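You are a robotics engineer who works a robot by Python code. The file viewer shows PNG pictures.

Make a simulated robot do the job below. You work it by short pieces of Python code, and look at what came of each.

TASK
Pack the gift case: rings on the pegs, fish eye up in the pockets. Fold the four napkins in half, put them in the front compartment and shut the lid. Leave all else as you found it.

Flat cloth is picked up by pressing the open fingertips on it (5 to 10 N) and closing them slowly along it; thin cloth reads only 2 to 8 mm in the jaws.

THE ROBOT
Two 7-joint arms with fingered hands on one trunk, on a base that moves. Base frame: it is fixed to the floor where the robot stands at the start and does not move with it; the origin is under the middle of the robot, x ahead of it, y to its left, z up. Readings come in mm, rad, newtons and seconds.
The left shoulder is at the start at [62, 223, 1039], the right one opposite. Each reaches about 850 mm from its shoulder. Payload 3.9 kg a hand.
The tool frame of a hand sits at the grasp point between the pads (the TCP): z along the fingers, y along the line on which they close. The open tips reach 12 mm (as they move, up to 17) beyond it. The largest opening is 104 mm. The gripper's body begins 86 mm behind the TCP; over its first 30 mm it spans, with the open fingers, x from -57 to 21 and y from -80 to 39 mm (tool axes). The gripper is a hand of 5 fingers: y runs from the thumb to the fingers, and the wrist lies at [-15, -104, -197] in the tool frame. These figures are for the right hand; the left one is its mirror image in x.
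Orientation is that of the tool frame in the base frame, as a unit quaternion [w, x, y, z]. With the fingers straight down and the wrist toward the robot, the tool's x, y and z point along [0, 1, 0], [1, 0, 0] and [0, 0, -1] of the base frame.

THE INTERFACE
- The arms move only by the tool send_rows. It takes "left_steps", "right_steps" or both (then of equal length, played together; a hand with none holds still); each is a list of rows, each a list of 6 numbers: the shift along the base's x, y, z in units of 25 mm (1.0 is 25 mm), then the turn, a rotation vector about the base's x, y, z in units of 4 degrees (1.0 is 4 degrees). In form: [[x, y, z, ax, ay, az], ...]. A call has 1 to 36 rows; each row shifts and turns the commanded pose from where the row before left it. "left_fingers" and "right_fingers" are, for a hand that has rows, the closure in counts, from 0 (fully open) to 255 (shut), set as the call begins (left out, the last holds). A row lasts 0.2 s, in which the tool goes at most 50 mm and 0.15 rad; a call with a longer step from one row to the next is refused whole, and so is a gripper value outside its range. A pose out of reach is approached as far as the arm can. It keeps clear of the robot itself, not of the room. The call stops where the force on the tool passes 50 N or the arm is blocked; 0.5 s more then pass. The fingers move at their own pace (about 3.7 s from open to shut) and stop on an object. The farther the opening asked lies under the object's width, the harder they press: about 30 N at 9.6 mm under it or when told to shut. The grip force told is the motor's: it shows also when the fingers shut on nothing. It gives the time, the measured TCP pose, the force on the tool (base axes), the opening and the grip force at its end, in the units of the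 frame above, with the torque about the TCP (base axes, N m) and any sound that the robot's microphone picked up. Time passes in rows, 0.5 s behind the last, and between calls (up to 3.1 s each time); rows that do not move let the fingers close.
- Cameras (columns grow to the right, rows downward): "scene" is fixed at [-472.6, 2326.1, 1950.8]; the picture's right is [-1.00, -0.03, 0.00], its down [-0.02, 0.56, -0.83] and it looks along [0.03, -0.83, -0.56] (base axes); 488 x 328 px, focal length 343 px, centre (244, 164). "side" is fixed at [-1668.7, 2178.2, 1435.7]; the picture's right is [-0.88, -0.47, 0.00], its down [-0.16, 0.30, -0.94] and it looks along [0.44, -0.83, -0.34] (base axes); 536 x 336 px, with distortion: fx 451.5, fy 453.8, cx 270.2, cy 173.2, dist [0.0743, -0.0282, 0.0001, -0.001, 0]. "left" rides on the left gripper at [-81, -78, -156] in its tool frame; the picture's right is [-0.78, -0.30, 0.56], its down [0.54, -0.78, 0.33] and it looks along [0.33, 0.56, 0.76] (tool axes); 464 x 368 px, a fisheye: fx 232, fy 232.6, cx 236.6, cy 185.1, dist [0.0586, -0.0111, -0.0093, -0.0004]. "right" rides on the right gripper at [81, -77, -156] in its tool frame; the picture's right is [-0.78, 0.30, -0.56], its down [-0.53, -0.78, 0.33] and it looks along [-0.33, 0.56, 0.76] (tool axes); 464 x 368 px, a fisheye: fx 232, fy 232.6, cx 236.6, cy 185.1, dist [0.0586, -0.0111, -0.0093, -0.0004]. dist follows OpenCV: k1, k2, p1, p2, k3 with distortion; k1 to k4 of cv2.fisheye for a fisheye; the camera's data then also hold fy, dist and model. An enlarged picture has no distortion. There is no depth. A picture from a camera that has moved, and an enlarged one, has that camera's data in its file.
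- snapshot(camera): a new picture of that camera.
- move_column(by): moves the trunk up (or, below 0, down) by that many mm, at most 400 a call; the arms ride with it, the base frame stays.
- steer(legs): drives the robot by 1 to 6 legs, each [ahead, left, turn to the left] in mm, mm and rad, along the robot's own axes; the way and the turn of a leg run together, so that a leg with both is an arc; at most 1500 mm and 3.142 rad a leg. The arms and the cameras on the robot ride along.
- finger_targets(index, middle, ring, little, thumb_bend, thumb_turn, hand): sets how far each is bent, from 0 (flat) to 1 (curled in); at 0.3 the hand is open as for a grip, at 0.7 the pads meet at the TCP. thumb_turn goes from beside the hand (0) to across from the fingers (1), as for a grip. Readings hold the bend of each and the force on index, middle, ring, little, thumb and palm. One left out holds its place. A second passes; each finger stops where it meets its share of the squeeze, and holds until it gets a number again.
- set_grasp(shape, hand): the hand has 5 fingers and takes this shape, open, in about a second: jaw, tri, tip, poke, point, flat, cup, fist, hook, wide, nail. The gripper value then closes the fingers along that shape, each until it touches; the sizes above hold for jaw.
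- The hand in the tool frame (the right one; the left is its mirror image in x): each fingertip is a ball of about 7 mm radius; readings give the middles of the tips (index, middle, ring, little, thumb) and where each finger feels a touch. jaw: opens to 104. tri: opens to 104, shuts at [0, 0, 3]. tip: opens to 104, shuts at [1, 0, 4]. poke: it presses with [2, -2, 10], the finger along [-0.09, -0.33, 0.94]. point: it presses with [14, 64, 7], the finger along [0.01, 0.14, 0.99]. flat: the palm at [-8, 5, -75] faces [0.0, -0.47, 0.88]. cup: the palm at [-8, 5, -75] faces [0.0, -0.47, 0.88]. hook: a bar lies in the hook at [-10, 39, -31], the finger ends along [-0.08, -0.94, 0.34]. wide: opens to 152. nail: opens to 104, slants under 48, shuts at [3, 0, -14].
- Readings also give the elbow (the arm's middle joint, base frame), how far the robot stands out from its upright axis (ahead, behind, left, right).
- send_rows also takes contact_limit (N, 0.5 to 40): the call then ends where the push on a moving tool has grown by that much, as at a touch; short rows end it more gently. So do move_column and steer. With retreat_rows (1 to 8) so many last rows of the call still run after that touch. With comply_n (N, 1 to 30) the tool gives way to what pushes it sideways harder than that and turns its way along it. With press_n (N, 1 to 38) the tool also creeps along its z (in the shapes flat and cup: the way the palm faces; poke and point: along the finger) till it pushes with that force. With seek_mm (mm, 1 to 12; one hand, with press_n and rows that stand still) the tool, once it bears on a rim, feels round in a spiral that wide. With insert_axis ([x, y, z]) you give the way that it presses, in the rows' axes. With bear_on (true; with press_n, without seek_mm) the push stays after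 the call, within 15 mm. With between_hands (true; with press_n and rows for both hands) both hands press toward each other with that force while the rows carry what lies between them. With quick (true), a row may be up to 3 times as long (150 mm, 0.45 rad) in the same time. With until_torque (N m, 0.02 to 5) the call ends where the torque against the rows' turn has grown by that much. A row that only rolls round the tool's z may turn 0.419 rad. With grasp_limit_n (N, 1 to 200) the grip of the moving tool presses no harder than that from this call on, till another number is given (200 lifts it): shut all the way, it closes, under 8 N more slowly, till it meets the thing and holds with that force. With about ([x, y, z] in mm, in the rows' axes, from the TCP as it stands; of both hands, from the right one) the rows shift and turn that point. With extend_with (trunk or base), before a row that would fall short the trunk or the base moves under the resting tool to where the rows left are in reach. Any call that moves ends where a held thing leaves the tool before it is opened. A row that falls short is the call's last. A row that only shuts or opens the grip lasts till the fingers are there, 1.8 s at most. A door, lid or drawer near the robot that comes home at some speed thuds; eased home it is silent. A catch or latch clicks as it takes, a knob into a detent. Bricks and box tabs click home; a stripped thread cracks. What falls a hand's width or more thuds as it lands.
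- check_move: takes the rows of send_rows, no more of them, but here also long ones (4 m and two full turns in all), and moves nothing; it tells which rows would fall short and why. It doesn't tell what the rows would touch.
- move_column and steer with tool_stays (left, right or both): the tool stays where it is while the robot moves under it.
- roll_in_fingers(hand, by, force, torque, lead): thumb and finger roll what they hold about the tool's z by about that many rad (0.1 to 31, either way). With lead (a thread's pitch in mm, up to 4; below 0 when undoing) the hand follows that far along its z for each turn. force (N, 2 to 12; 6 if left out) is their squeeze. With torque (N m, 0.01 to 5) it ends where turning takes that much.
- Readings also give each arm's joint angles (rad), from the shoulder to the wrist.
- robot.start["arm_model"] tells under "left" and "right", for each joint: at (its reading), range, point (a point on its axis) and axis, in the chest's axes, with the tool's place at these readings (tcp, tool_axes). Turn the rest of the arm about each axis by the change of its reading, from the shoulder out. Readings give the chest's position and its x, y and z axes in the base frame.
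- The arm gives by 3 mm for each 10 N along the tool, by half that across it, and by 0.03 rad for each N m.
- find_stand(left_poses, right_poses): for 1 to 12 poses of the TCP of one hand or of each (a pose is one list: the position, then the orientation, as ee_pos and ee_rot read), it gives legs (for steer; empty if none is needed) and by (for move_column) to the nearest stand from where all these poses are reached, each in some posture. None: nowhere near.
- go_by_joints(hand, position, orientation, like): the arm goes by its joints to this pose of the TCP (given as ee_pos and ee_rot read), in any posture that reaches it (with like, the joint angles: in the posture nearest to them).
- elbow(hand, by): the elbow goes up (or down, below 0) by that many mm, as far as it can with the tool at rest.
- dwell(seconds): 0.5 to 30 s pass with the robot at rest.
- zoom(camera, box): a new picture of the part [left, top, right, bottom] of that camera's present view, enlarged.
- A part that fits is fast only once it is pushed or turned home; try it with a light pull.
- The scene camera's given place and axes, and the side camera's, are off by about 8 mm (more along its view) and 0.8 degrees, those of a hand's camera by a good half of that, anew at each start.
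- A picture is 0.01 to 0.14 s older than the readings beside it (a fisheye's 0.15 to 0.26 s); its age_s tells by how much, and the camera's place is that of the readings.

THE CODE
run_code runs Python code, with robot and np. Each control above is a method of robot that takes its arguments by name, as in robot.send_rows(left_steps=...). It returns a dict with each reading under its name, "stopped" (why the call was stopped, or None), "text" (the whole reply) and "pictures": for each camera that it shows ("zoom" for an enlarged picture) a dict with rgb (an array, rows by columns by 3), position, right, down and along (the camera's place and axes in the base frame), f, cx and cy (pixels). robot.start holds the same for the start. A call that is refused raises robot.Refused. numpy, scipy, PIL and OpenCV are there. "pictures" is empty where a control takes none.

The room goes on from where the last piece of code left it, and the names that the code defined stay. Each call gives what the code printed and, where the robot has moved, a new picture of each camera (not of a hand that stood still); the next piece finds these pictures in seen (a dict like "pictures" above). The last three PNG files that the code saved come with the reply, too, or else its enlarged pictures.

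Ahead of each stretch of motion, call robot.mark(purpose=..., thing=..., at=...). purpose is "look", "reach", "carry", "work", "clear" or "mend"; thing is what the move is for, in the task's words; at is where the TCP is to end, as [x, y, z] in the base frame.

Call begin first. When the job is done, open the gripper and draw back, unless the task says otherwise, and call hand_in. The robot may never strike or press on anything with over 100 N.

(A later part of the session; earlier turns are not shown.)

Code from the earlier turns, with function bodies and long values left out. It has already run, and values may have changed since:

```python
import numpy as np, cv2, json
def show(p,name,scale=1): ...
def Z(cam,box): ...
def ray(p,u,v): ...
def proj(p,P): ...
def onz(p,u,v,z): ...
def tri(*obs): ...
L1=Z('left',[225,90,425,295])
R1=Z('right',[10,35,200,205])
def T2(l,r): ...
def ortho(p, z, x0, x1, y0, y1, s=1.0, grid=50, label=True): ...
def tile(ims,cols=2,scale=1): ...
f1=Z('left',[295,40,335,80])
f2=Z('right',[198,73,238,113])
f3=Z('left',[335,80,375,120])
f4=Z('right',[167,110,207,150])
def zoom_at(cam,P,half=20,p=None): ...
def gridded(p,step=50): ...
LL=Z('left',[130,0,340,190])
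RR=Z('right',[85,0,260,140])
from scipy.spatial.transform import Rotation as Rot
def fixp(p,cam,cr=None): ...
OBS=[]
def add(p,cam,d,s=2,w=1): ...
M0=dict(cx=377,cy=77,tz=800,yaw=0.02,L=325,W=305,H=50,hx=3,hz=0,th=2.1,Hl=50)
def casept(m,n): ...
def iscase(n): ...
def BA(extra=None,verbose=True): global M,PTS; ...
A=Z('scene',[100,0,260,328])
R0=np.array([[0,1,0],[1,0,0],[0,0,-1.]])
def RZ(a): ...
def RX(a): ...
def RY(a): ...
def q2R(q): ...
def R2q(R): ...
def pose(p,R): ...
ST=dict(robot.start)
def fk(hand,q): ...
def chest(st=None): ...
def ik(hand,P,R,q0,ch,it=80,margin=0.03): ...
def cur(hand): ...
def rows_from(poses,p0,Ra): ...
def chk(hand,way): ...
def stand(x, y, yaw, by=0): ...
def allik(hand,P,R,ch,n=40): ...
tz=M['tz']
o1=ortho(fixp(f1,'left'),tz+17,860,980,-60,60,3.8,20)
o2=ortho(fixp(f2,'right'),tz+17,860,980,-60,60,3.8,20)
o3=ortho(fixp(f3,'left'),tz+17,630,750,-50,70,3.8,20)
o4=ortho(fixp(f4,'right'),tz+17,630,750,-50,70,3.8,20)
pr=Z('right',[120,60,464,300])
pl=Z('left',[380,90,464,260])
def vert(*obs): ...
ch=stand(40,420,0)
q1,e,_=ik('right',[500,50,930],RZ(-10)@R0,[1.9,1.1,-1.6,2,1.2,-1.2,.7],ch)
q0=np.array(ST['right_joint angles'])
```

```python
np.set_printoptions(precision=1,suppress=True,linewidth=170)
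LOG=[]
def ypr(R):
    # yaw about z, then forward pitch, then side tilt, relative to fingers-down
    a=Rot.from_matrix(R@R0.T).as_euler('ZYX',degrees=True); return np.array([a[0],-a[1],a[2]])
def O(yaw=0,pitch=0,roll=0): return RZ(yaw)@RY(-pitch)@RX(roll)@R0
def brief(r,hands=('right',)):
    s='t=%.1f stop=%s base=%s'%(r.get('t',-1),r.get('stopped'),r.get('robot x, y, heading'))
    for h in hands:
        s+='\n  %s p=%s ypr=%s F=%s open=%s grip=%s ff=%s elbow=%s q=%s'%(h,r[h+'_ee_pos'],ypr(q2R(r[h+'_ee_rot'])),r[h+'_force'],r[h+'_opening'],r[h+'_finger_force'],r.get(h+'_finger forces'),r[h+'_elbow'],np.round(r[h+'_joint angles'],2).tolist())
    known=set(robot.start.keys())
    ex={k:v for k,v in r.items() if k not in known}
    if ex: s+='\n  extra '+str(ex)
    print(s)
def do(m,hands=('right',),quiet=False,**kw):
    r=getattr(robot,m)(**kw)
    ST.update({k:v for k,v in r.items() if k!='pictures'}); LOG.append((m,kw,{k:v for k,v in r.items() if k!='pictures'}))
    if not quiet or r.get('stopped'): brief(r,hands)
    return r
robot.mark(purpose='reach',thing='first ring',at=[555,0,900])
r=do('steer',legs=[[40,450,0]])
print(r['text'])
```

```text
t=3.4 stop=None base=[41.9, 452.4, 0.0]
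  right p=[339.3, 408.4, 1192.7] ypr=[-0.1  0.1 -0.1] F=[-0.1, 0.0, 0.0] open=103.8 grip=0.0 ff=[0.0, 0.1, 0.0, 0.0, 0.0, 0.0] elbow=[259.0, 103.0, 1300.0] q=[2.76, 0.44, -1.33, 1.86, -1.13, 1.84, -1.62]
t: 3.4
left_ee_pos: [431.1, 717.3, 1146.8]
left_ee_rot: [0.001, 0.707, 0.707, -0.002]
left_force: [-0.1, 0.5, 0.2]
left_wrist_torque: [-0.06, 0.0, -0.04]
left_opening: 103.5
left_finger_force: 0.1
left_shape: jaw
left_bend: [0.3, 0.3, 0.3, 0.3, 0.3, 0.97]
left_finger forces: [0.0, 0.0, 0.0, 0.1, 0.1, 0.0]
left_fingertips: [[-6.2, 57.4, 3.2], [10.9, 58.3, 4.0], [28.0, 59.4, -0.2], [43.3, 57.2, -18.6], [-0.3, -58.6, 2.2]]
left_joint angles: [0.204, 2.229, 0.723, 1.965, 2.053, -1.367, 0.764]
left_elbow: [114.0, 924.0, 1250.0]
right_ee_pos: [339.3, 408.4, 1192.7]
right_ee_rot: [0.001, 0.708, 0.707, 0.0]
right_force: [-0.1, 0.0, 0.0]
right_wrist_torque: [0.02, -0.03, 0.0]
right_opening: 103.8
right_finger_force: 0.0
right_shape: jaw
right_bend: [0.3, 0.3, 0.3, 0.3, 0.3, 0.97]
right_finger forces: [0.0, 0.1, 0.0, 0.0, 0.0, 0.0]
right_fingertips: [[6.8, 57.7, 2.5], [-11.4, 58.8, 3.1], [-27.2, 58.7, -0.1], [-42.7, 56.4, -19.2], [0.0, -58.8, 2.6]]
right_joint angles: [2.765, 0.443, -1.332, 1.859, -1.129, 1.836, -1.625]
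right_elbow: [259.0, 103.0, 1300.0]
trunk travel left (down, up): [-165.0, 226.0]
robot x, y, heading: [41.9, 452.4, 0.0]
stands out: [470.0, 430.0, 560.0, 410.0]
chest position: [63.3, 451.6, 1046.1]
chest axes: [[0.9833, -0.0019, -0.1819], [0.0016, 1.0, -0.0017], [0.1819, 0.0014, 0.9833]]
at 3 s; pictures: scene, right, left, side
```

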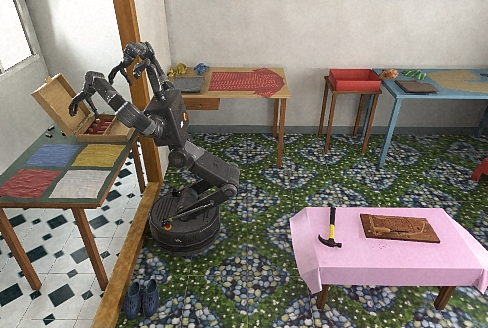

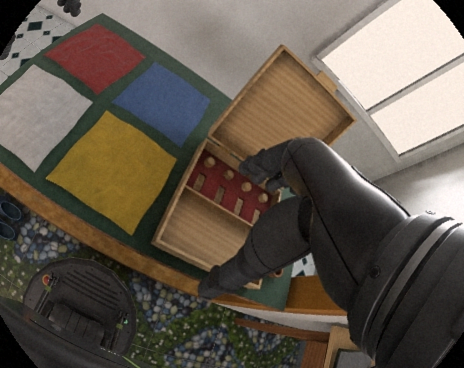

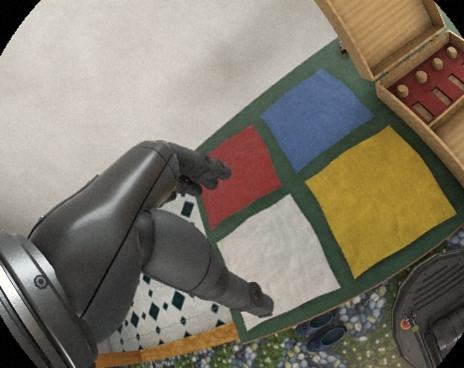

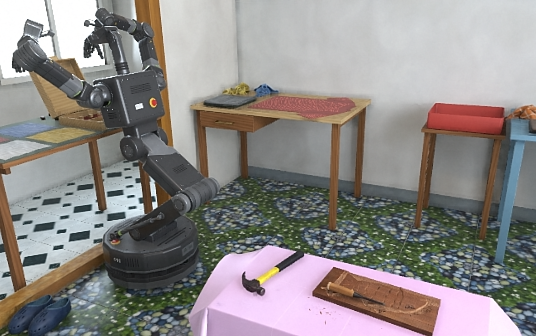

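```python
R2a=Z('right',[140,125,300,295]); show(R2a,'a.png',2)
L2a=Z('left',[325,10,464,225]); show(L2a,'b.png',2)
R2b=Z('right',[195,35,365,175]); show(R2b,'c.png',2)
R2n=Z('right',[0,10,230,240]); L2n=Z('left',[190,30,464,345])
L2full=robot.snapshot(camera='left')['pictures']['left']; R2full=robot.snapshot(camera='right')['pictures']['right']
for nm,p,cam in [('R2a',R2a,'right'),('L2a',L2a,'left'),('R2b',R2b,'right')]:
    q=fixp(p,cam); d={}
    for n in ['cFR','cFL','cBR','cBL','lFR','lFL','lBL','lBR','bFL','bBL','oBL','oFL','tabL','tabR','tFR','eye3']:
        uv=proj(q,casept(M,n) if iscase(n) else PTS[n])*2
        if (uv>0).all() and (uv<928).all(): d[n]=tuple(uv.round().astype(int).tolist())
    print(nm,d)
```

```text
R2a {'cFR': (685, 865), 'cFL': (145, 614), 'cBR': (790, 354), 'cBL': (413, 86), 'lBL': (419, 76), 'lBR': (795, 344), 'bFL': (114, 628), 'bBL': (376, 125), 'oBL': (429, 41)}
L2a {'cFL': (711, 843), 'cBR': (699, 391), 'cBL': (374, 630), 'lFL': (239, 278), 'lBL': (370, 625), 'lBR': (693, 387), 'bFL': (671, 862), 'bBL': (374, 658), 'oBL': (343, 621), 'oFL': (218, 315), 'tabL': (378, 63), 'eye3': (308, 542)}
R2b {'cBL': (77, 699), 'lFR': (803, 596), 'lFL': (450, 216), 'lBL': (83, 690), 'bBL': (44, 734), 'oBL': (92, 658), 'oFL': (433, 213), 'tabL': (636, 347), 'tabR': (711, 431), 'eye3': (227, 574)}
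at 3 s; pictures: a.png, b.png, c.png
```

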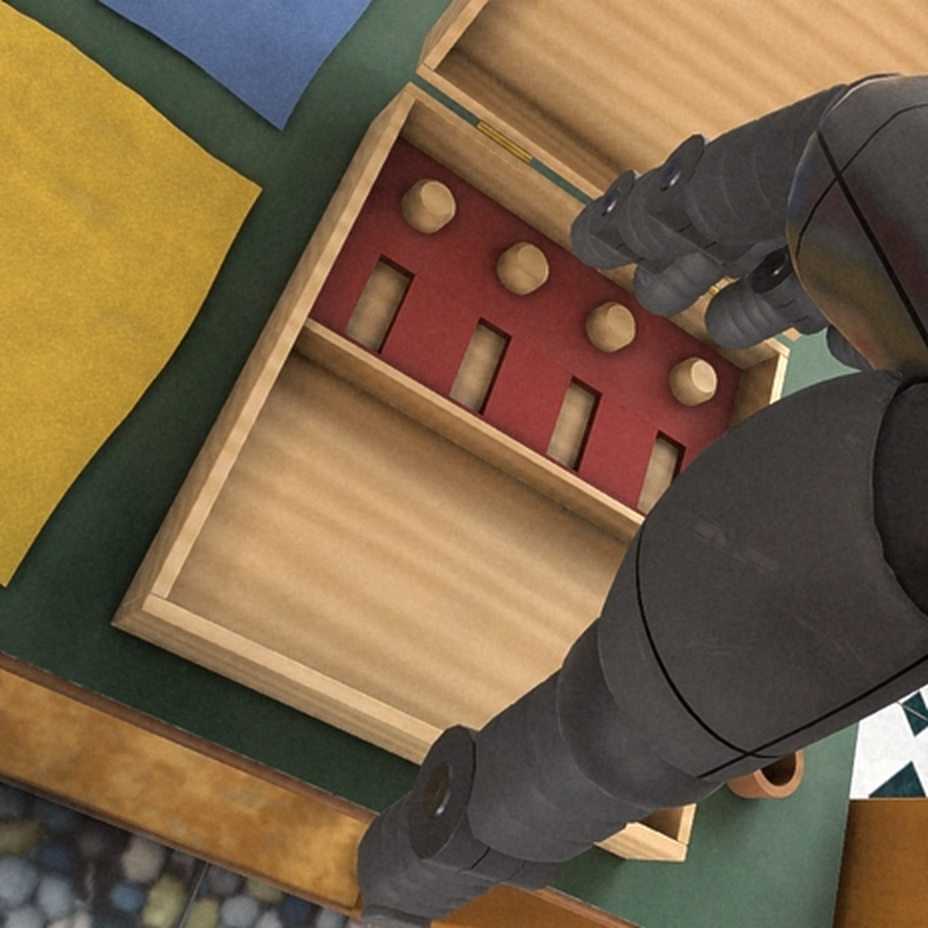

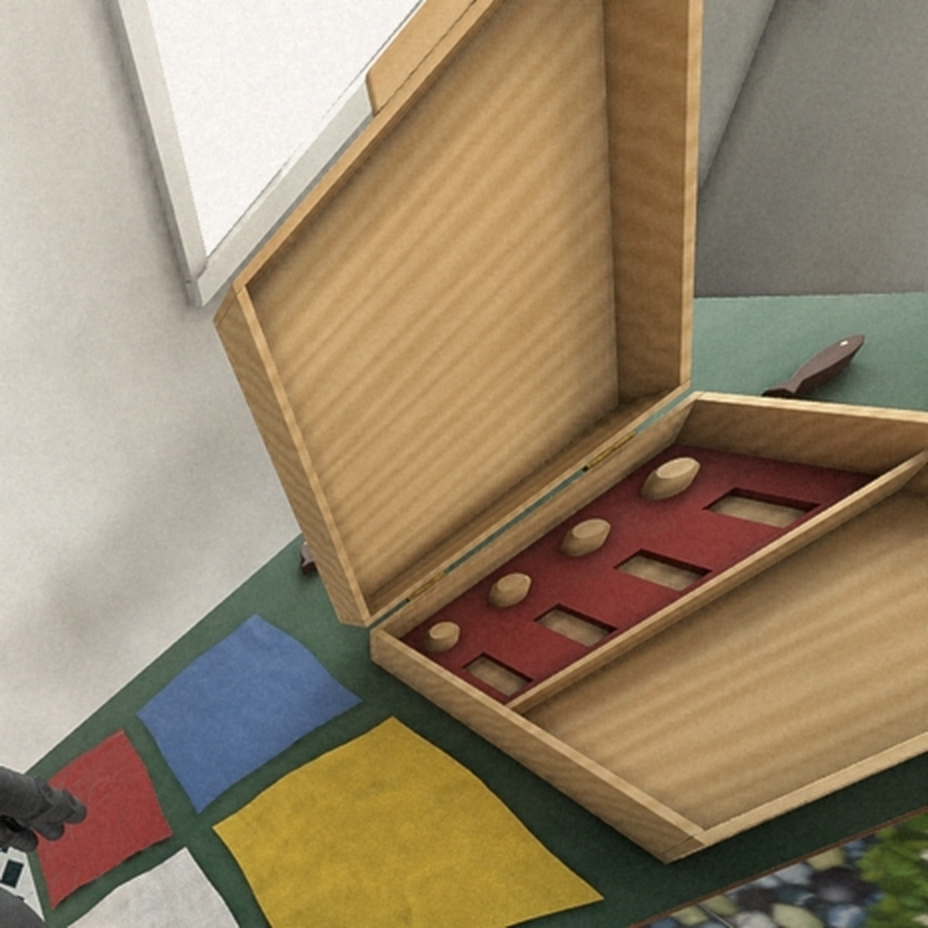

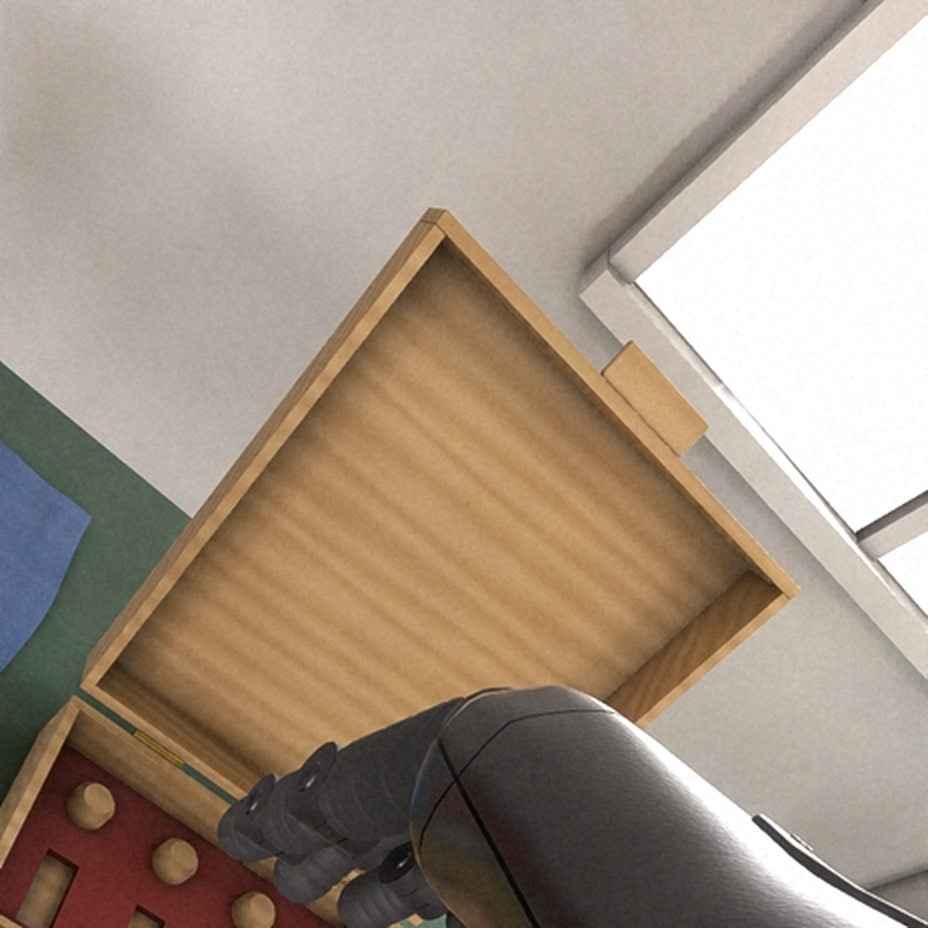

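```python
add(R2a,'right',dict(cFR=(685,861),cFL=(143,609),cBR=(789,351),cBL=(410,82),lBL=(416,72),bFL=(111,624)))
add(L2a,'left',dict(cFL=(705,843),cBR=(697,392),cBL=(372,630),lFL=(234,282),lBL=(368,626),lBR=(690,387),bFL=(666,862),bBL=(372,658),oBL=(341,622),oFL=(214,318),tabL=(368,70),eyeN=(845,343)))
add(R2b,'right',dict(cBL=(74,696),lFR=(800,591),lFL=(445,209),lBL=(80,686),oFL=(430,207),tabL=(632,341),tabR=(708,426)))
OBS[:]=[o for o in OBS if not (o[0] is R1 and o[2]=='cFR')]
s=BA()
r=do('set_grasp',shape='tri',hand='right')
print(r['right_fingertips'],r['right_bend'])
ch=chest()
Pg=[530,25,930]; Rg=O(0)
q1,e,pts=ik('right',Pg,Rg,[1.9,1.1,-1.6,2,1.2,-1.2,.7],ch); print(q1,e,pts)
q0=np.array(ST['right_joint angles'])
for s_ in np.linspace(0,1,9):
    p,Rt,pts,_=fk('right',q0+(q1-q0)*s_); print((ch[1]@p+ch[0]).round(),(ch[1]@pts[3]+ch[0]).round(),(ch[1]@pts[5]+ch[0]).round())
```

```text
{'cx': 390.848, 'cy': 78.491, 'tz': 778.733, 'yaw': 0.032, 'L': 335.453, 'W': 316.117, 'H': 50.615, 'hx': 4.503, 'hz': -0.509, 'th': 2.009, 'Hl': 54.131}
left [ 0.1 -1.7 12.1] [0.24, -0.4, 0.17]
right [ 1.8  5.1 -3.5] [0.16, -0.09, -0.27]
scene [-8.1  7.  -8.6] [-0.15, -0.1, -0.49]
side [ 3.1  1.2 -5.2] [0.17, -0.48, 0.53]
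eye3 [958.4 341.9 795.4]
eyeF [922.5 -16.9 796.8]
eyeN [698.6  -5.4 796.5]
ringA [559.   -5.3 807.4]
ringB [476.9   6.4 804.1]
tBR [1018.6  -64.9  778.7]
tFL [ 329.1 1011.9  778.7]
tFR [365.3 -82.1 778.6]
tabL [ 880.1  286.9 1155.9]
tabR [ 880.6  218.7 1156.5]
rms 0.6678492234495945 [('left', 'bFR', array([-1.5, -1.4])), ('right', 'lBL', array([-0.9,  2.1])), ('right', 'cBL', array([-2.2,  0.6])), ('scene', 'lFL', array([-3.,  0.]))]
t=4.2 stop=None base=[41.8, 452.4, 0.0]
  right p=[339.1, 407.4, 1192.6] ypr=[-0.1  0.2  0. ] F=[-0.2, -0.2, 0.0] open=102.2 grip=0.0 ff=[0.0, 0.0, 0.0, 0.1, 0.1, 0.1] elbow=[259.0, 103.0, 1300.0] q=[2.76, 0.44, -1.33, 1.86, -1.13, 1.84, -1.62]
[[8.3, 58.2, 2.4], [-8.4, 59.2, 3.8], [-25.0, -7.5, -52.5], [-36.4, -8.8, -55.4], [0.0, -58.8, 2.6]] [0.31, 0.3, 0.94, 0.92, 0.3, 0.97]
[ 2.   1.5 -1.5  1.9  1.4 -1.2  0.5] 0.15250024603296192 [[ 102.   296.2 1039.4]
 [ 101.9  226.7 1039.4]
 [ 111.2  128.9 1041.7]
 [ 152.3  -97.4 1052.2]
 [ 245.1  -75.3 1077.6]
 [ 425.4   10.1 1127.2]
 [ 458.5   10.1 1083.3]]
[ 339.  407. 1193.] [ 259.  104. 1300.] [ 234.  392. 1390.]
[ 306.  462. 1196.] [ 273.   66. 1269.] [ 284.  345. 1385.]
[ 299.  492. 1264.] [ 279.   30. 1234.] [ 331.  297. 1369.]
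[ 355.  470. 1356.] [ 277.   -2. 1197.] [ 371.  247. 1342.]
[ 469.  389. 1402.] [ 267.  -30. 1161.] [ 403.  197. 1308.]
[ 589.  270. 1358.] [ 248.  -54. 1127.] [ 425.  148. 1267.]
[ 655.  149. 1229.] [ 222.  -74. 1096.] [ 437.   99. 1221.]
[ 632.   63. 1065.] [ 190.  -88. 1071.] [ 437.   53. 1174.]
[530.  25. 930.] [ 152.  -97. 1052.] [ 425.   10. 1127.]
at 4 s; pictures: scene, side
```

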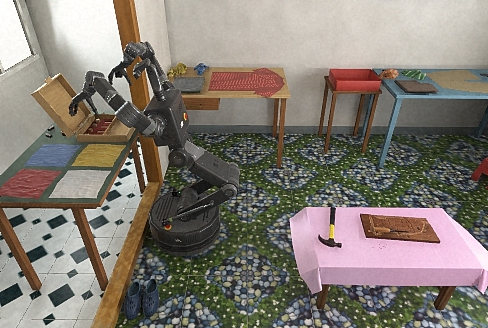

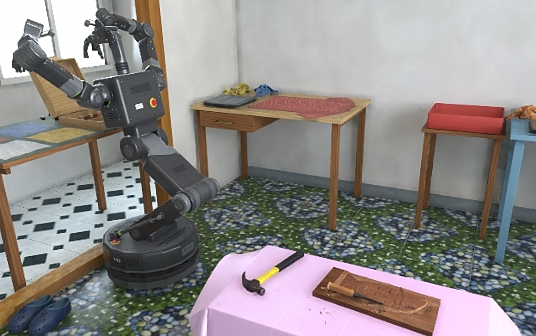

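```python
try:
    r=do('go_by_joints',hand='right',position=[545,10,925],orientation=R2q(O(0)),like=[1.9,1.4,-1.5,1.85,1.35,-1.2,0.5])
except robot.Refused as e: print('refused',e)
```

```text
t=11.5 stop=None base=[41.8, 452.4, 0.0]
  right p=[545.6, 9.8, 924.7] ypr=[ 0.2  0.1 -0.1] F=[0.0, 0.1, -0.1] open=102.0 grip=0.0 ff=[0.0, 0.0, 0.0, 0.1, 0.0, 0.0] elbow=[161.0, -96.0, 1047.0] q=[1.81, 1.44, -1.37, 1.82, 1.4, -1.22, 0.4]
at 11 s; pictures: scene, right, side
```

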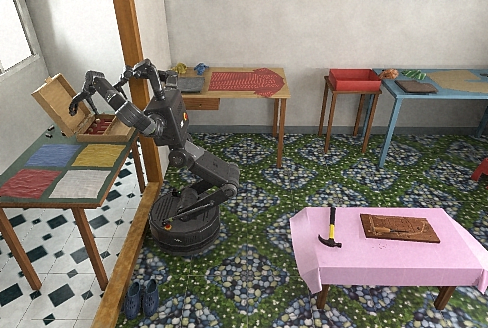

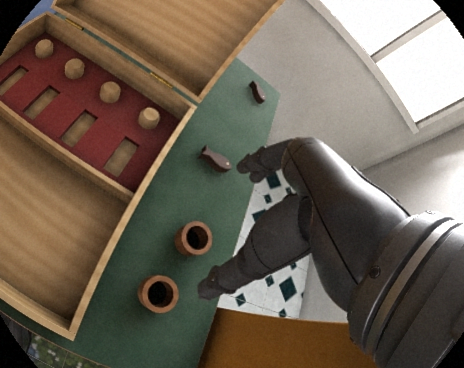

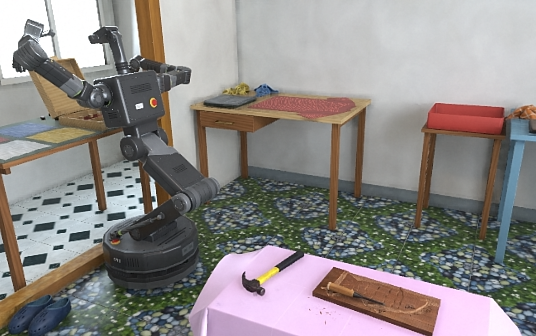

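```python
R3a=Z('right',[120,205,230,325]); show(R3a,'a.png',2)
R3b=Z('right',[85,50,290,200]); show(R3b,'b.png',2)
R3c=Z('right',[50,290,130,360]); R3d=Z('right',[90,70,180,180]); R3e=Z('right',[10,20,110,130]); R3f=Z('right',[185,135,245,185])
show(tile([gridded(x) for x in (R3c,R3d,R3e,R3f)]),'c.png')
```

```text
at 11 s; pictures: a.png, b.png, c.png
```

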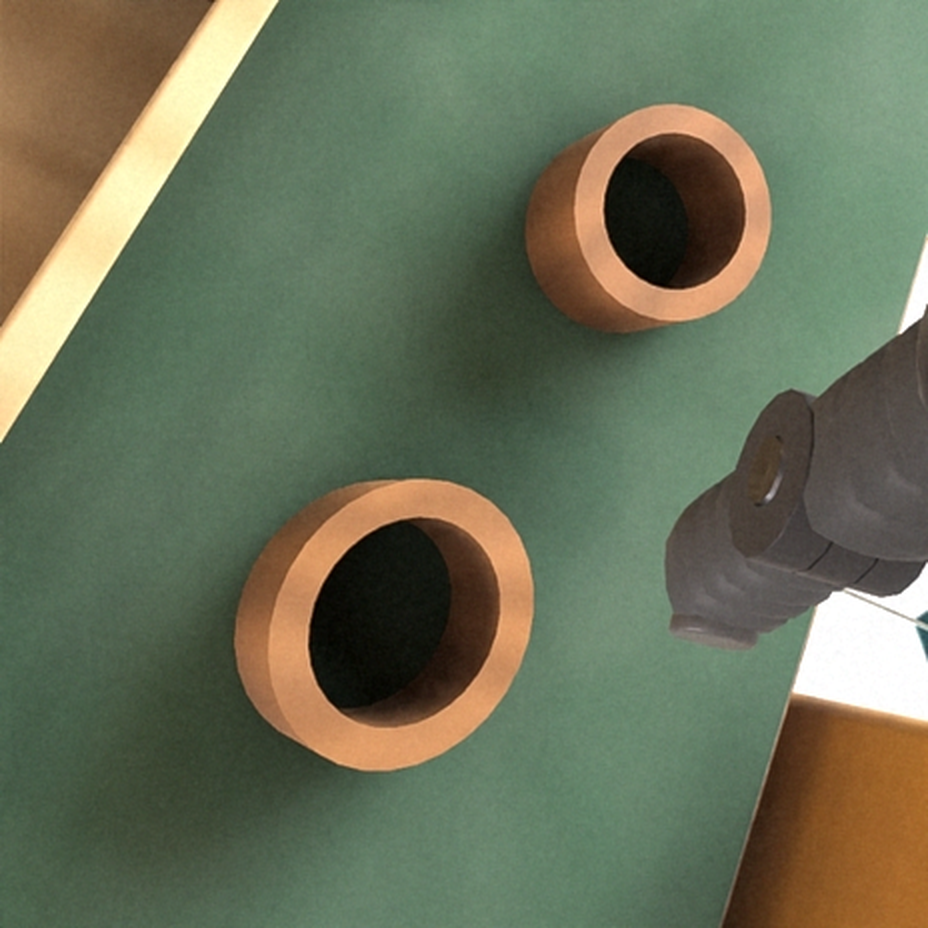

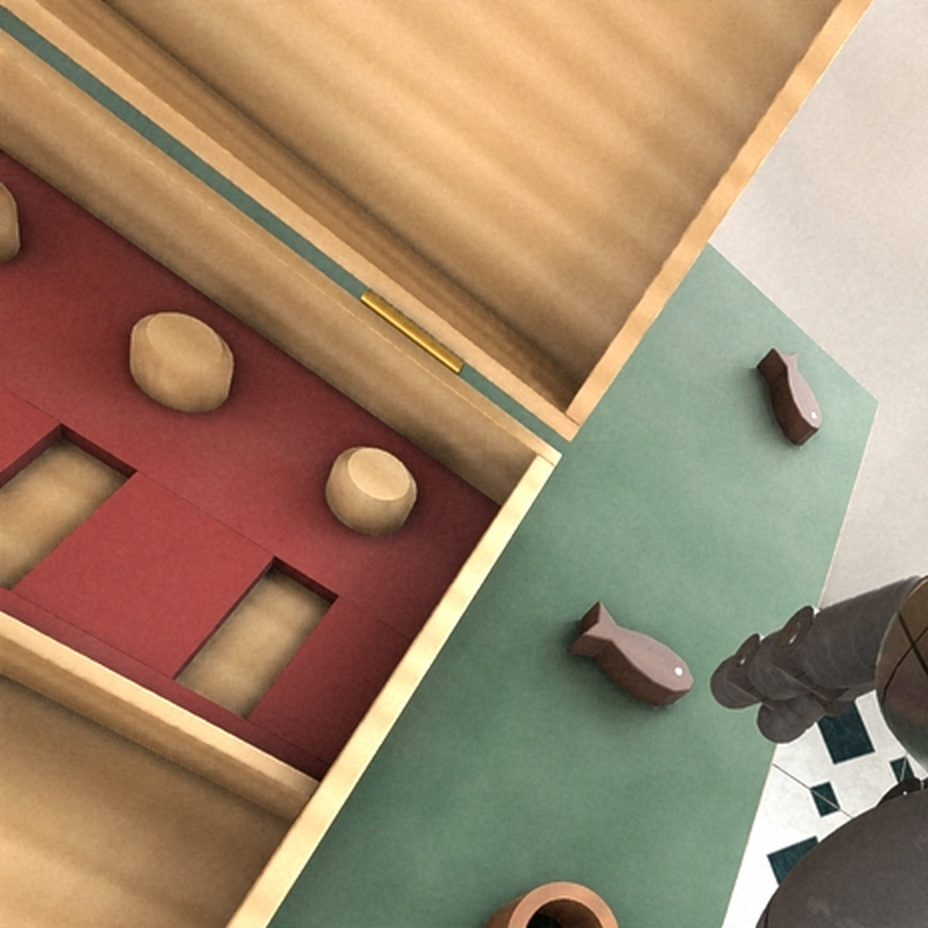

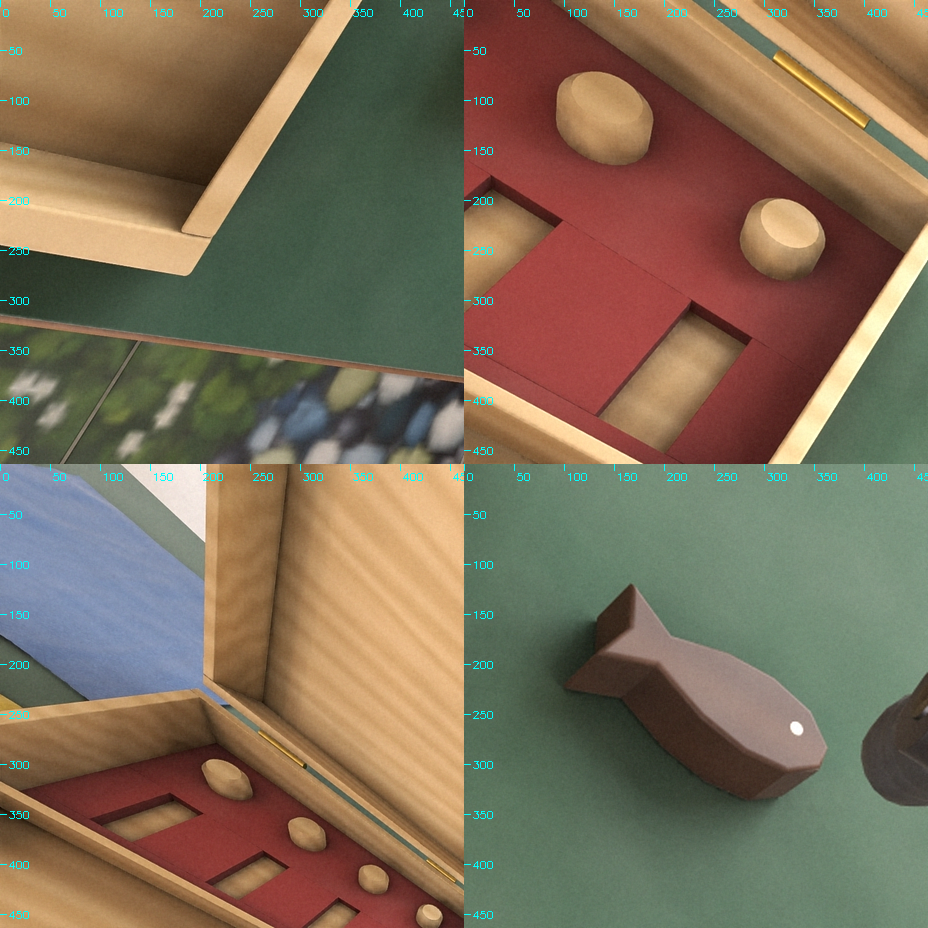

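```python
add(R3b,'right',dict(cBR=(561,455),lBR=(571,441),tBR=(878,402),eyeF=(814,416),eyeN=(679,671),k4a=(274,556),k4b=(337,598),k4c=(173,678),k4d=(247,718),k3a=(61,424),k3b=(137,471),peg4=(379,473)))
add(R3d,'right',dict(k4a=(227,299),k4b=(288,339),k4c=(132,413),k4d=(199,453),k3a=(27,176),k3b=(99,222),peg4=(326,223)),1,.6)
add(R3c,'right',dict(cFR=(189,277)),1,.4)
add(R3e,'right',dict(cBL=(198,224),lBL=(204,214),k1a=(172,330),k1b=(203,350),k2a=(263,387),k2b=(289,404)),1,.6)
add(R3f,'right',dict(eyeN=(332,264)),1,.4)
add(R3a,'right',dict(ringA=(674,210),ringB=(405,621)),2,.6)
add(R2a,'right',dict(k1a=(381,256),k1b=(414,275),k2a=(480,317),k2b=(511,336),k3a=(573,375),k3b=(602,393),k4a=(660,431),k4b=(686,447),peg4=(703,376)))
add(RR,'right',dict(k1a=(139,567),k1b=(178,595),k2a=(253,645),k2b=(289,669),k3a=(358,714),k3b=(390,736),k4a=(454,779),k4b=(483,798),peg4=(503,740)))
add(LL,'left',dict(k1a=(541,895),k1b=(567,878),k2a=(616,843),k2b=(643,824),k3a=(696,786),k3b=(726,767),k4a=(784,726),k4b=(816,704),peg4=(766,663)))
add(L2a,'left',dict(k1a=(463,667),k1b=(484,654),k2a=(535,620),k2b=(558,605),k3a=(615,567),k3b=(640,550),k4a=(703,508),k4b=(732,488),k4d=(821,505)))
s=BA()
tz=M['tz']
show(ortho(fixp(R3a,'right'),PTS['ringA'][2],440,600,-50,50,6,10),'a.png')
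show(ortho(fixp(R3d,'right'),PTS['peg4'][2],640,720,110,240,7,10),'b.png')
show(ortho(fixp(R3d,'right'),PTS['k4a'][2],560,720,100,240,6,10),'c.png')
```

```text
{'cx': 388.248, 'cy': 82.06, 'tz': 789.942, 'yaw': 0.024, 'L': 331.477, 'W': 313.183, 'H': 44.719, 'hx': 5.009, 'hz': 0.002, 'th': 2.042, 'Hl': 56.199}
left [ 0.5 -2.  11.9] [0.25, -0.38, 0.18]
right [ 1.8  5.1 -3.5] [0.15, -0.09, -0.25]
scene [-8.   6.  -8.2] [-0.13, -0.1, -0.47]
side [ 3.3 -0.1 -4.8] [0.2, -0.47, 0.56]
eye3 [957.8 340.7 796.4]
eyeF [920.6 -17.1 798.3]
eyeN [698.5  -6.1 796.6]
k1a [628.4 364.  790.6]
k1b [630.  340.7 789.2]
k2a [630.7 291.9 790.8]
k2b [632.4 268.1 789.4]
k3a [633.8 219.  790.8]
k3b [635.4 195.1 789.1]
k4a [635.9 146.9 791.3]
k4b [637.4 122.5 789.1]
k4c [ 462.8   89.3 1082.6]
k4d [578.6 120.5 790.6]
peg4 [681.  136.1 807.4]
ringA [558.6  -5.9 808.5]
ringB [474.8   7.6 806.3]
tBR [1014.9  -64.6  781.3]
tFL [ 329.  1010.7  780.9]
tFR [368.7 -90.2 777.6]
tabL [ 879.4  286.7 1156.1]
tabR [ 880.2  218.5 1156.6]
rms 17.160134525131326 [('left', 'cFR', array([-2.4,  4.1])), ('left', 'cFL', array([-3.6,  1. ])), ('left', 'bFR', array([-2.9,  0.8])), ('left', 'ringB', array([0.1, 2.5])), ('left', 'lFR', array([-0.8,  2.8])), ('left', 'lFL', array([ 3.4, -2.6])), ('right', 'lFR', array([0.4, 2.1])), ('right', 'cBL', array([-3.1, -1.1])), ('right', 'cFL', array([-2.7, -3.7])), ('right', 'lFL', array([2.5, 4.6])), ('scene', 'lFR', array([-1.4,  2.6])), ('scene', 'lFL', array([-5.3,  2.2])), ('scene', 'oFL', array([-1.8,  3.9])), ('scene', 'oBL', array([ 1.1, -2.8])), ('scene', 'lBL', array([ 2.1, -3.2])), ('scene', 'lBR', array([ 3.7, -1.1])), ('scene', 'cBR', array([ 2.8, -2.2])), ('scene', 'cBL', array([ 1.8, -2.2])), ('scene', 'cFL', array([-2.5, -0.4])), ('scene', 'bFL', array([-2.9, -4.8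])), ('scene', 'bBL', array([ 1. , -5.9])), ('scene', 'bFR', array([-0.3, -3.9])), ('side', 'lFL', array([-2.3,  2.1])), ('side', 'oFL', array([-0.8,  4.1])), ('side', 'lFR', array([0.4, 2.3])), ('side', 'lBL', array([ 0.8, -2.1])), ('side', 'cBL', array([ 1.7, -2.4])), ('side', 'bFL', array([-0.2, -3.8])), ('side', 'bBL', array([ 1.6, -3.4])), ('side', 'bFR', array([-0.8, -3.5])), ('right', 'cBR', array([2.2, 2.4])), ('right', 'cBL', array([2.9, 1.6])), ('right', 'lBL', array([4. , 0.4])), ('right', 'bFL', array([ 3.7, -2.8])), ('left', 'cBR', array([ 5.2, -2.6])), ('left', 'lBL', array([ 1.2, -2.1])), ('left', 'lBR', array([ 5.6, -3.6])), ('left', 'bFL', array([ 3.8, -1.6])), ('left', 'bBL', array([ 1.7, -2.8])), ('left', 'oBL', array([ 1.4, -1.4])), ('left', 'oFL', array([1.1, 2.3])), ('right', 'cBL', array([2.9, 0.9])), ('right', 'lFL', array([2.7, 3.3])), ('right', 'lBL', array([3.5, 0.4])), ('right', 'oFL', array([-0.3,  5.3])), ('right', 'cBR', array([-4.8, -1.8])), ('right', 'lBR', array([-3.7, -4. ])), ('right', 'eyeF', array([-1.9, -1.8])), ('right', 'eyeN', array([-1.9, -1.2])), ('right', 'k4c', array([-24.4, 200.7])), ('right', 'k4c', array([-27.1, 227.8])), ('right', 'cFR', array([-16.8,   5.6])), ('right', 'cBL', array([-5.4, -4.2])), ('right', 'lBL', array([-5.5, -2. ])), ('right', 'k1a', array([-2.8, -0.6])), ('right', 'eyeN', array([-2.1, -1.9])), ('left', 'peg4', array([-3.9, -0.4]))]
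at 11 s; pictures: a.png, b.png, c.png
```

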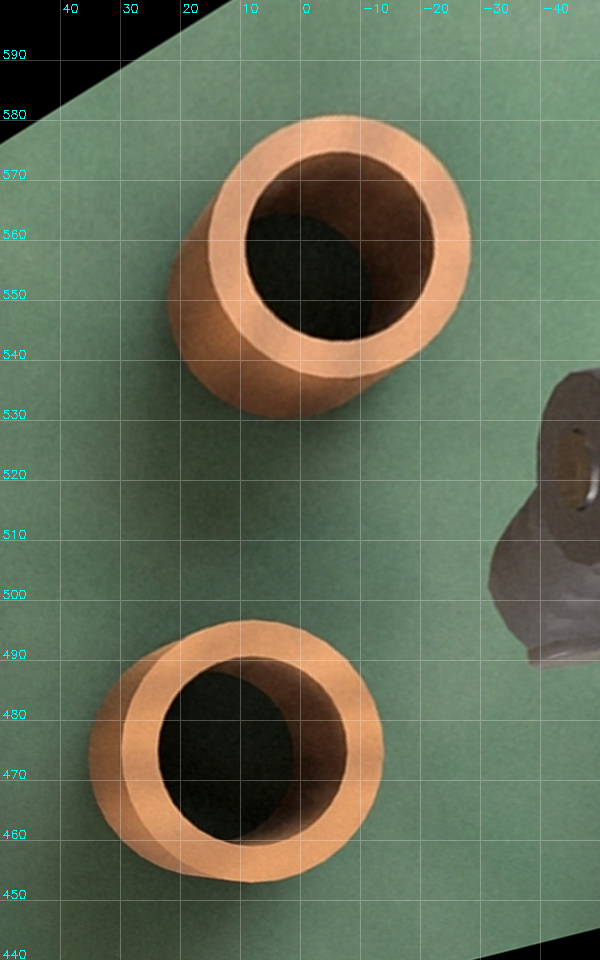

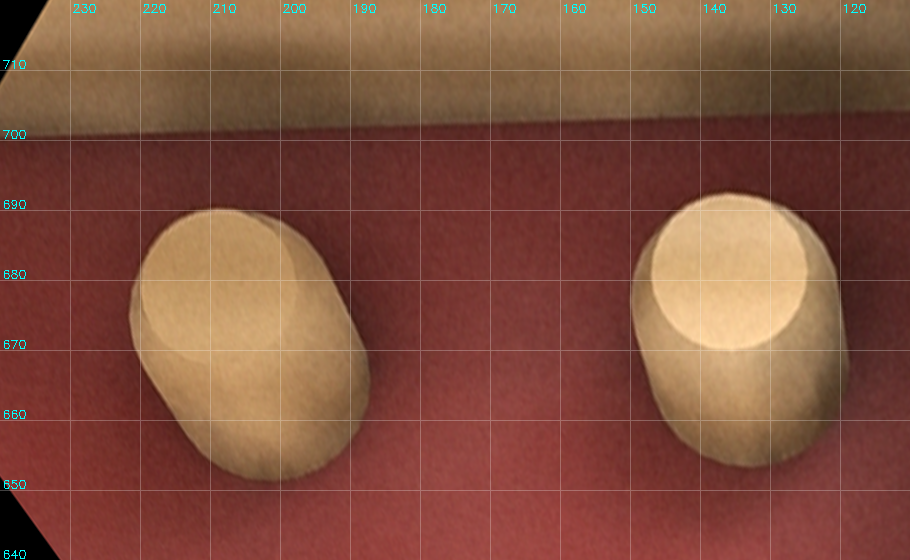

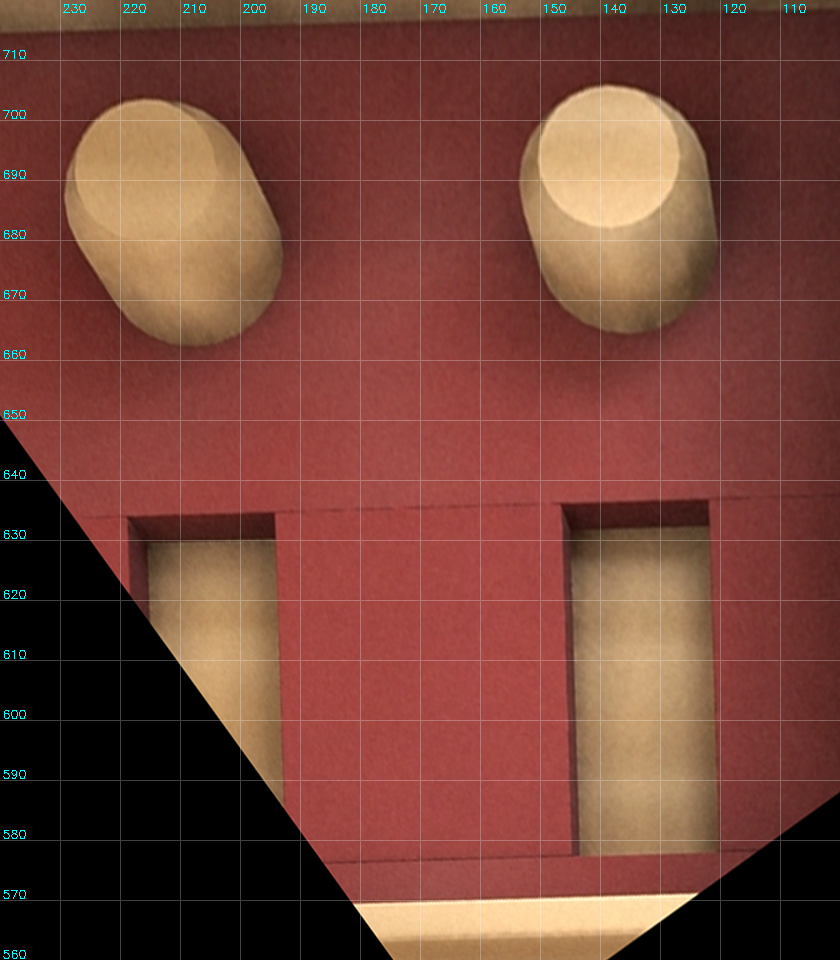

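```python
OBS[:]=[o for o in OBS if o[2]!='k4c']
M0.update(cx=390.8,cy=78.5,tz=778.7,yaw=.032,L=335.4,W=316,H=50.6,hx=4.5,hz=0,th=2.009,Hl=54)
s=BA()
tz=M['tz']
print(ST['t'],ST['right_ee_pos'])
```

```text
{'cx': 390.161, 'cy': 77.248, 'tz': 779.963, 'yaw': 0.029, 'L': 335.797, 'W': 316.333, 'H': 50.628, 'hx': 4.497, 'hz': -0.523, 'th': 2.01, 'Hl': 54.044}
left [ 0.5 -2.3 11.3] [0.36, -0.37, 0.22]
right [ 1.4  4.5 -4.8] [0.06, 0.1, -0.22]
scene [ -9.9   6.1 -11.4] [-0.15, -0.04, -0.45]
side [ 2.2  0.8 -6.7] [0.18, -0.44, 0.57]
eye3 [958.5 340.2 796.7]
eyeF [922.2 -19.2 798.5]
eyeN [698.   -7.2 798.4]
k1a [628.9 362.5 791.5]
k1b [630.  339.2 790.7]
k2a [630.9 290.4 792.1]
k2b [632.2 266.8 791.1]
k3a [633.2 218.  793.1]
k3b [634.7 194.3 791.3]
k4a [635.  146.3 793.8]
k4b [636.6 122.  791.4]
k4d [577.9 120.6 793.1]
peg4 [679.8 135.5 810. ]
ringA [558.4  -6.3 809.2]
ringB [474.3   7.7 807.4]
tBR [1019.1  -67.7  779.9]
tFL [ 329.6 1011.2  779.9]
tFR [364.6 -83.7 779.8]
tabL [ 880.1  285.1 1157.4]
tabR [ 880.5  217.1 1157.9]
rms 0.7561920884042651 [('left', 'ringB', array([-0.4,  3.7])), ('right', 'lFR', array([2. , 1.3])), ('right', 'lBL', array([-1.1,  1.7])), ('right', 'cBL', array([-2.5,  0.2])), ('right', 'lFR', array([ 2.2, -0.1])), ('scene', 'lFL', array([-3.2,  0.1])), ('right', 'lFL', array([1.9, 1.4])), ('right', 'lBL', array([-1.3,  3.2])), ('left', 'peg4', array([-4.1,  0.1]))]
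11.5 [545.6, 9.8, 924.7]
at 11 s; pictures: none, as the robot has not moved
```

```python
from scipy.spatial.transform import Slerp
def dense(p0,Ra,way,blend=40):
    P=[np.array(p0,float)]+[np.array(w[0],float) for w in way]; Rs=[Ra]+[w[1] for w in way]
    n=len(P); sl=Slerp(np.arange(n),Rot.from_matrix(np.array(Rs))); Pa=np.array(P)
    pos=lambda t: np.array([np.interp(t,np.arange(n),Pa[:,k]) for k in range(3)])
    seg=[max(np.linalg.norm(P[i+1]-P[i]),1e-6) for i in range(n-1)]
    out=[]; t0=0
    for i in range(1,n):
        if i<n-1 and blend>0:
            b=way[i-1][2] if len(way[i-1])>2 else blend
            a=i-min(b/seg[i-1],.5); e=i+min(b/seg[i],.5)
            for t in np.linspace(t0,a,30,endpoint=False): out.append((pos(t),t))
            for u in np.linspace(0,1,30,endpoint=False):
                out.append(((1-u)**2*pos(a)+2*u*(1-u)*P[i]+u*u*pos(e),(1-u)**2*a+2*u*(1-u)*i+u*u*e))
            t0=e
        else:
            for t in np.linspace(t0,i,30,endpoint=(i==n-1)): out.append((pos(t),t))
            t0=i
    return np.array([o[0] for o in out]),np.array([o[1] for o in out]),sl
def plan(p0,Ra,way,v=38,w=0.125,n=None,blend=40,ease=(2.0,2.5)):
    P,T,sl=dense(p0,Ra,way,blend); Rr=sl(np.clip(T,0,len(way)))
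    dp=np.linalg.norm(np.diff(P,axis=0),axis=1); dr=(Rr[1:]*Rr[:-1].inv()).magnitude()
    S=np.r_[0,np.cumsum(np.maximum(dp/v,dr/w)+1e-9)]
    def prof(n):
        k=np.arange(n)+.5; f=np.minimum(1,np.minimum(k/max(ease[0],1e-3),(n-k)/max(ease[1],1e-3))); return f
    if n is None:
        n=1
        while prof(n).sum()<S[-1]: n+=1
    f=prof(n); s=np.cumsum(f)/f.sum()*S[-1]
    return [(np.array([np.interp(x,S,P[:,k]) for k in range(3)]),sl(np.clip(np.interp(x,S,T),0,len(way))).as_matrix()) for x in s]
def mv(hand,way,fingers=None,v=38,w=0.125,n=None,blend=40,ease=(2.0,2.5),still=0,check=True,quiet=False,**kw):
    p0,Ra=cur(hand); ps=plan(p0,Ra,way,v,w,n,blend,ease); rows=rows_from(ps,p0,Ra)+[[0.]*6]*still
    assert len(rows)<=36,len(rows)
    if check:
        t=robot.check_move(**{hand+'_steps':rows})['text']
        if 'every row is in reach' not in t: raise RuntimeError(t)
    a={hand+'_steps':rows}
    if fingers is not None: a[hand+'_fingers']=int(fingers)
    return do('send_rows',hands=(hand,),quiet=quiet,**a,**kw)
def grip(hand,c,n=1,**kw):
    return do('send_rows',hands=(hand,),**{hand+'_steps':[[0.]*6]*n,hand+'_fingers':int(c)},**kw)
def tips(hand):
    p,R=cur(hand); return np.array(ST[hand+'_fingertips'])@R.T+p
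r=mv('right',[([558.6,-6.4,860],O(0)),([558.6,-6.4,809],O(0))],fingers=100,v=18,blend=30)
print(ST['right_fingertips'],tips('right'))
G1=Z('right',[160,160,300,300]); show(G1,'a.png',2)
```

```text
t=13.8 stop=None base=[41.8, 452.4, 0.0]
  right p=[558.0, -6.3, 809.2] ypr=[-0.3  0.  -0.2] F=[0.1, -0.1, 0.1] open=63.2 grip=0.0 ff=[0.0, 0.1, 0.0, 0.0, 0.1, 0.0] elbow=[161.0, -96.0, 1031.0] q=[1.58, 1.45, -1.48, 1.77, 1.28, -0.89, 0.43]
  extra {"right joints allow a turn about the tool's z of": [2.967, -2.793]}
[[9.0, 37.8, 4.0], [-8.8, 38.6, 4.0], [-25.3, -7.1, -55.4], [-36.0, -8.9, -61.8], [0.3, -39.6, 2.5]] [[595.9   2.5 805.2]
 [596.5 -15.3 805.2]
 [550.8 -31.4 864.7]
 [548.9 -42.1 871.1]
 [518.4  -5.8 806.7]]
at 14 s; pictures: scene, right, side, a.png
```

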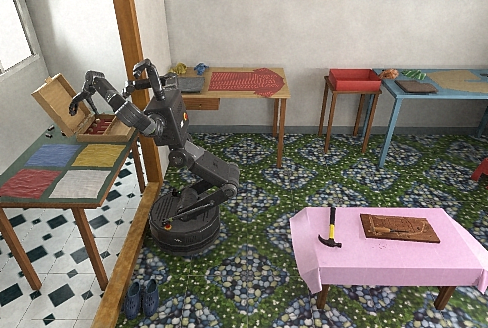

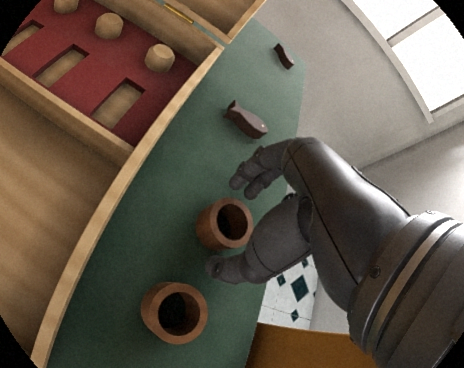

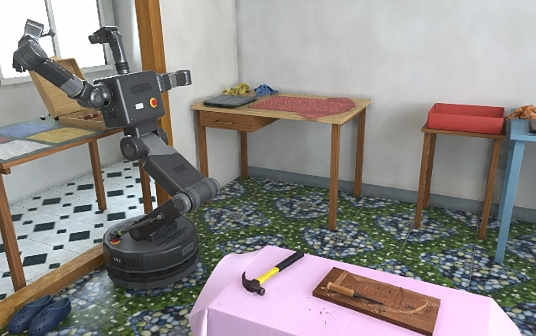

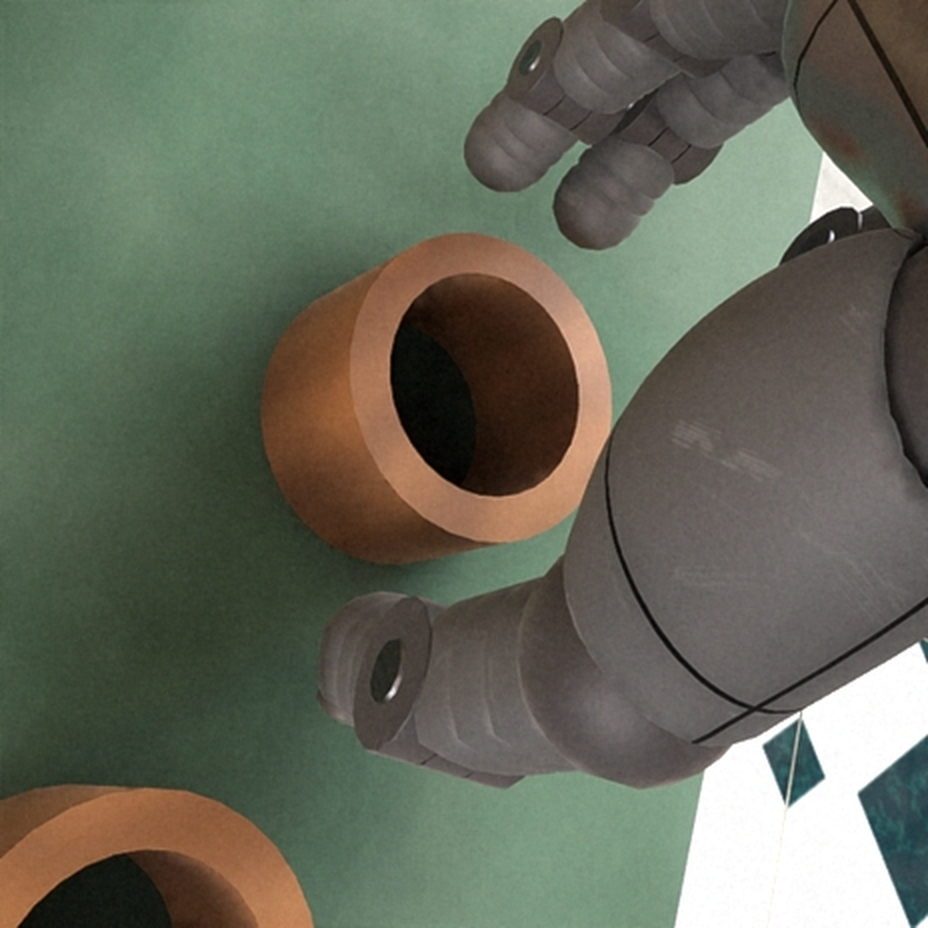

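```python
q=fixp(G1,'right'); print(proj(q,tips('right'))*2)
def circle(C,r,R=np.eye(3),n=90):
    a=np.linspace(0,2*np.pi,n); return np.array(C,float)+(np.c_[np.cos(a),np.sin(a),0*a]*r)@R.T
def overlay(p,cam,curves,s=2,col=(0,255,0)):
    q=fixp(p,cam); im=cv2.resize(np.ascontiguousarray(p['rgb']),None,fx=s,fy=s,interpolation=cv2.INTER_CUBIC)
    for c_ in curves:
        uv=(proj(q,c_)*s-.5)
        cv2.polylines(im,[np.round(uv*16).astype(np.int32)],False,col,1,cv2.LINE_AA,4)
    return im
def ball(p,cam,C,r=7):
    q=fixp(p,cam); d=C-q['position']; d/=np.linalg.norm(d); a=np.cross(d,[0,0,1.]); a/=np.linalg.norm(a); return circle(C,r,np.c_[a,np.cross(d,a),d])
C=np.array([558.5,-6.3,808.5])
show(overlay(G1,'right',[circle(C,22),circle(C,15.8),circle(C-[0,0,28.5],22)]+[ball(G1,'right',t) for t in tips('right')[[0,1,4]]]),'a.png')
```

```text
[[ 508.2  150.9]
 [ 596.2  207.3]
 [ 919.1  446.6]
 [1027.2  496.3]
 [ 383.6  662.3]]
at 14 s; pictures: a.png
```

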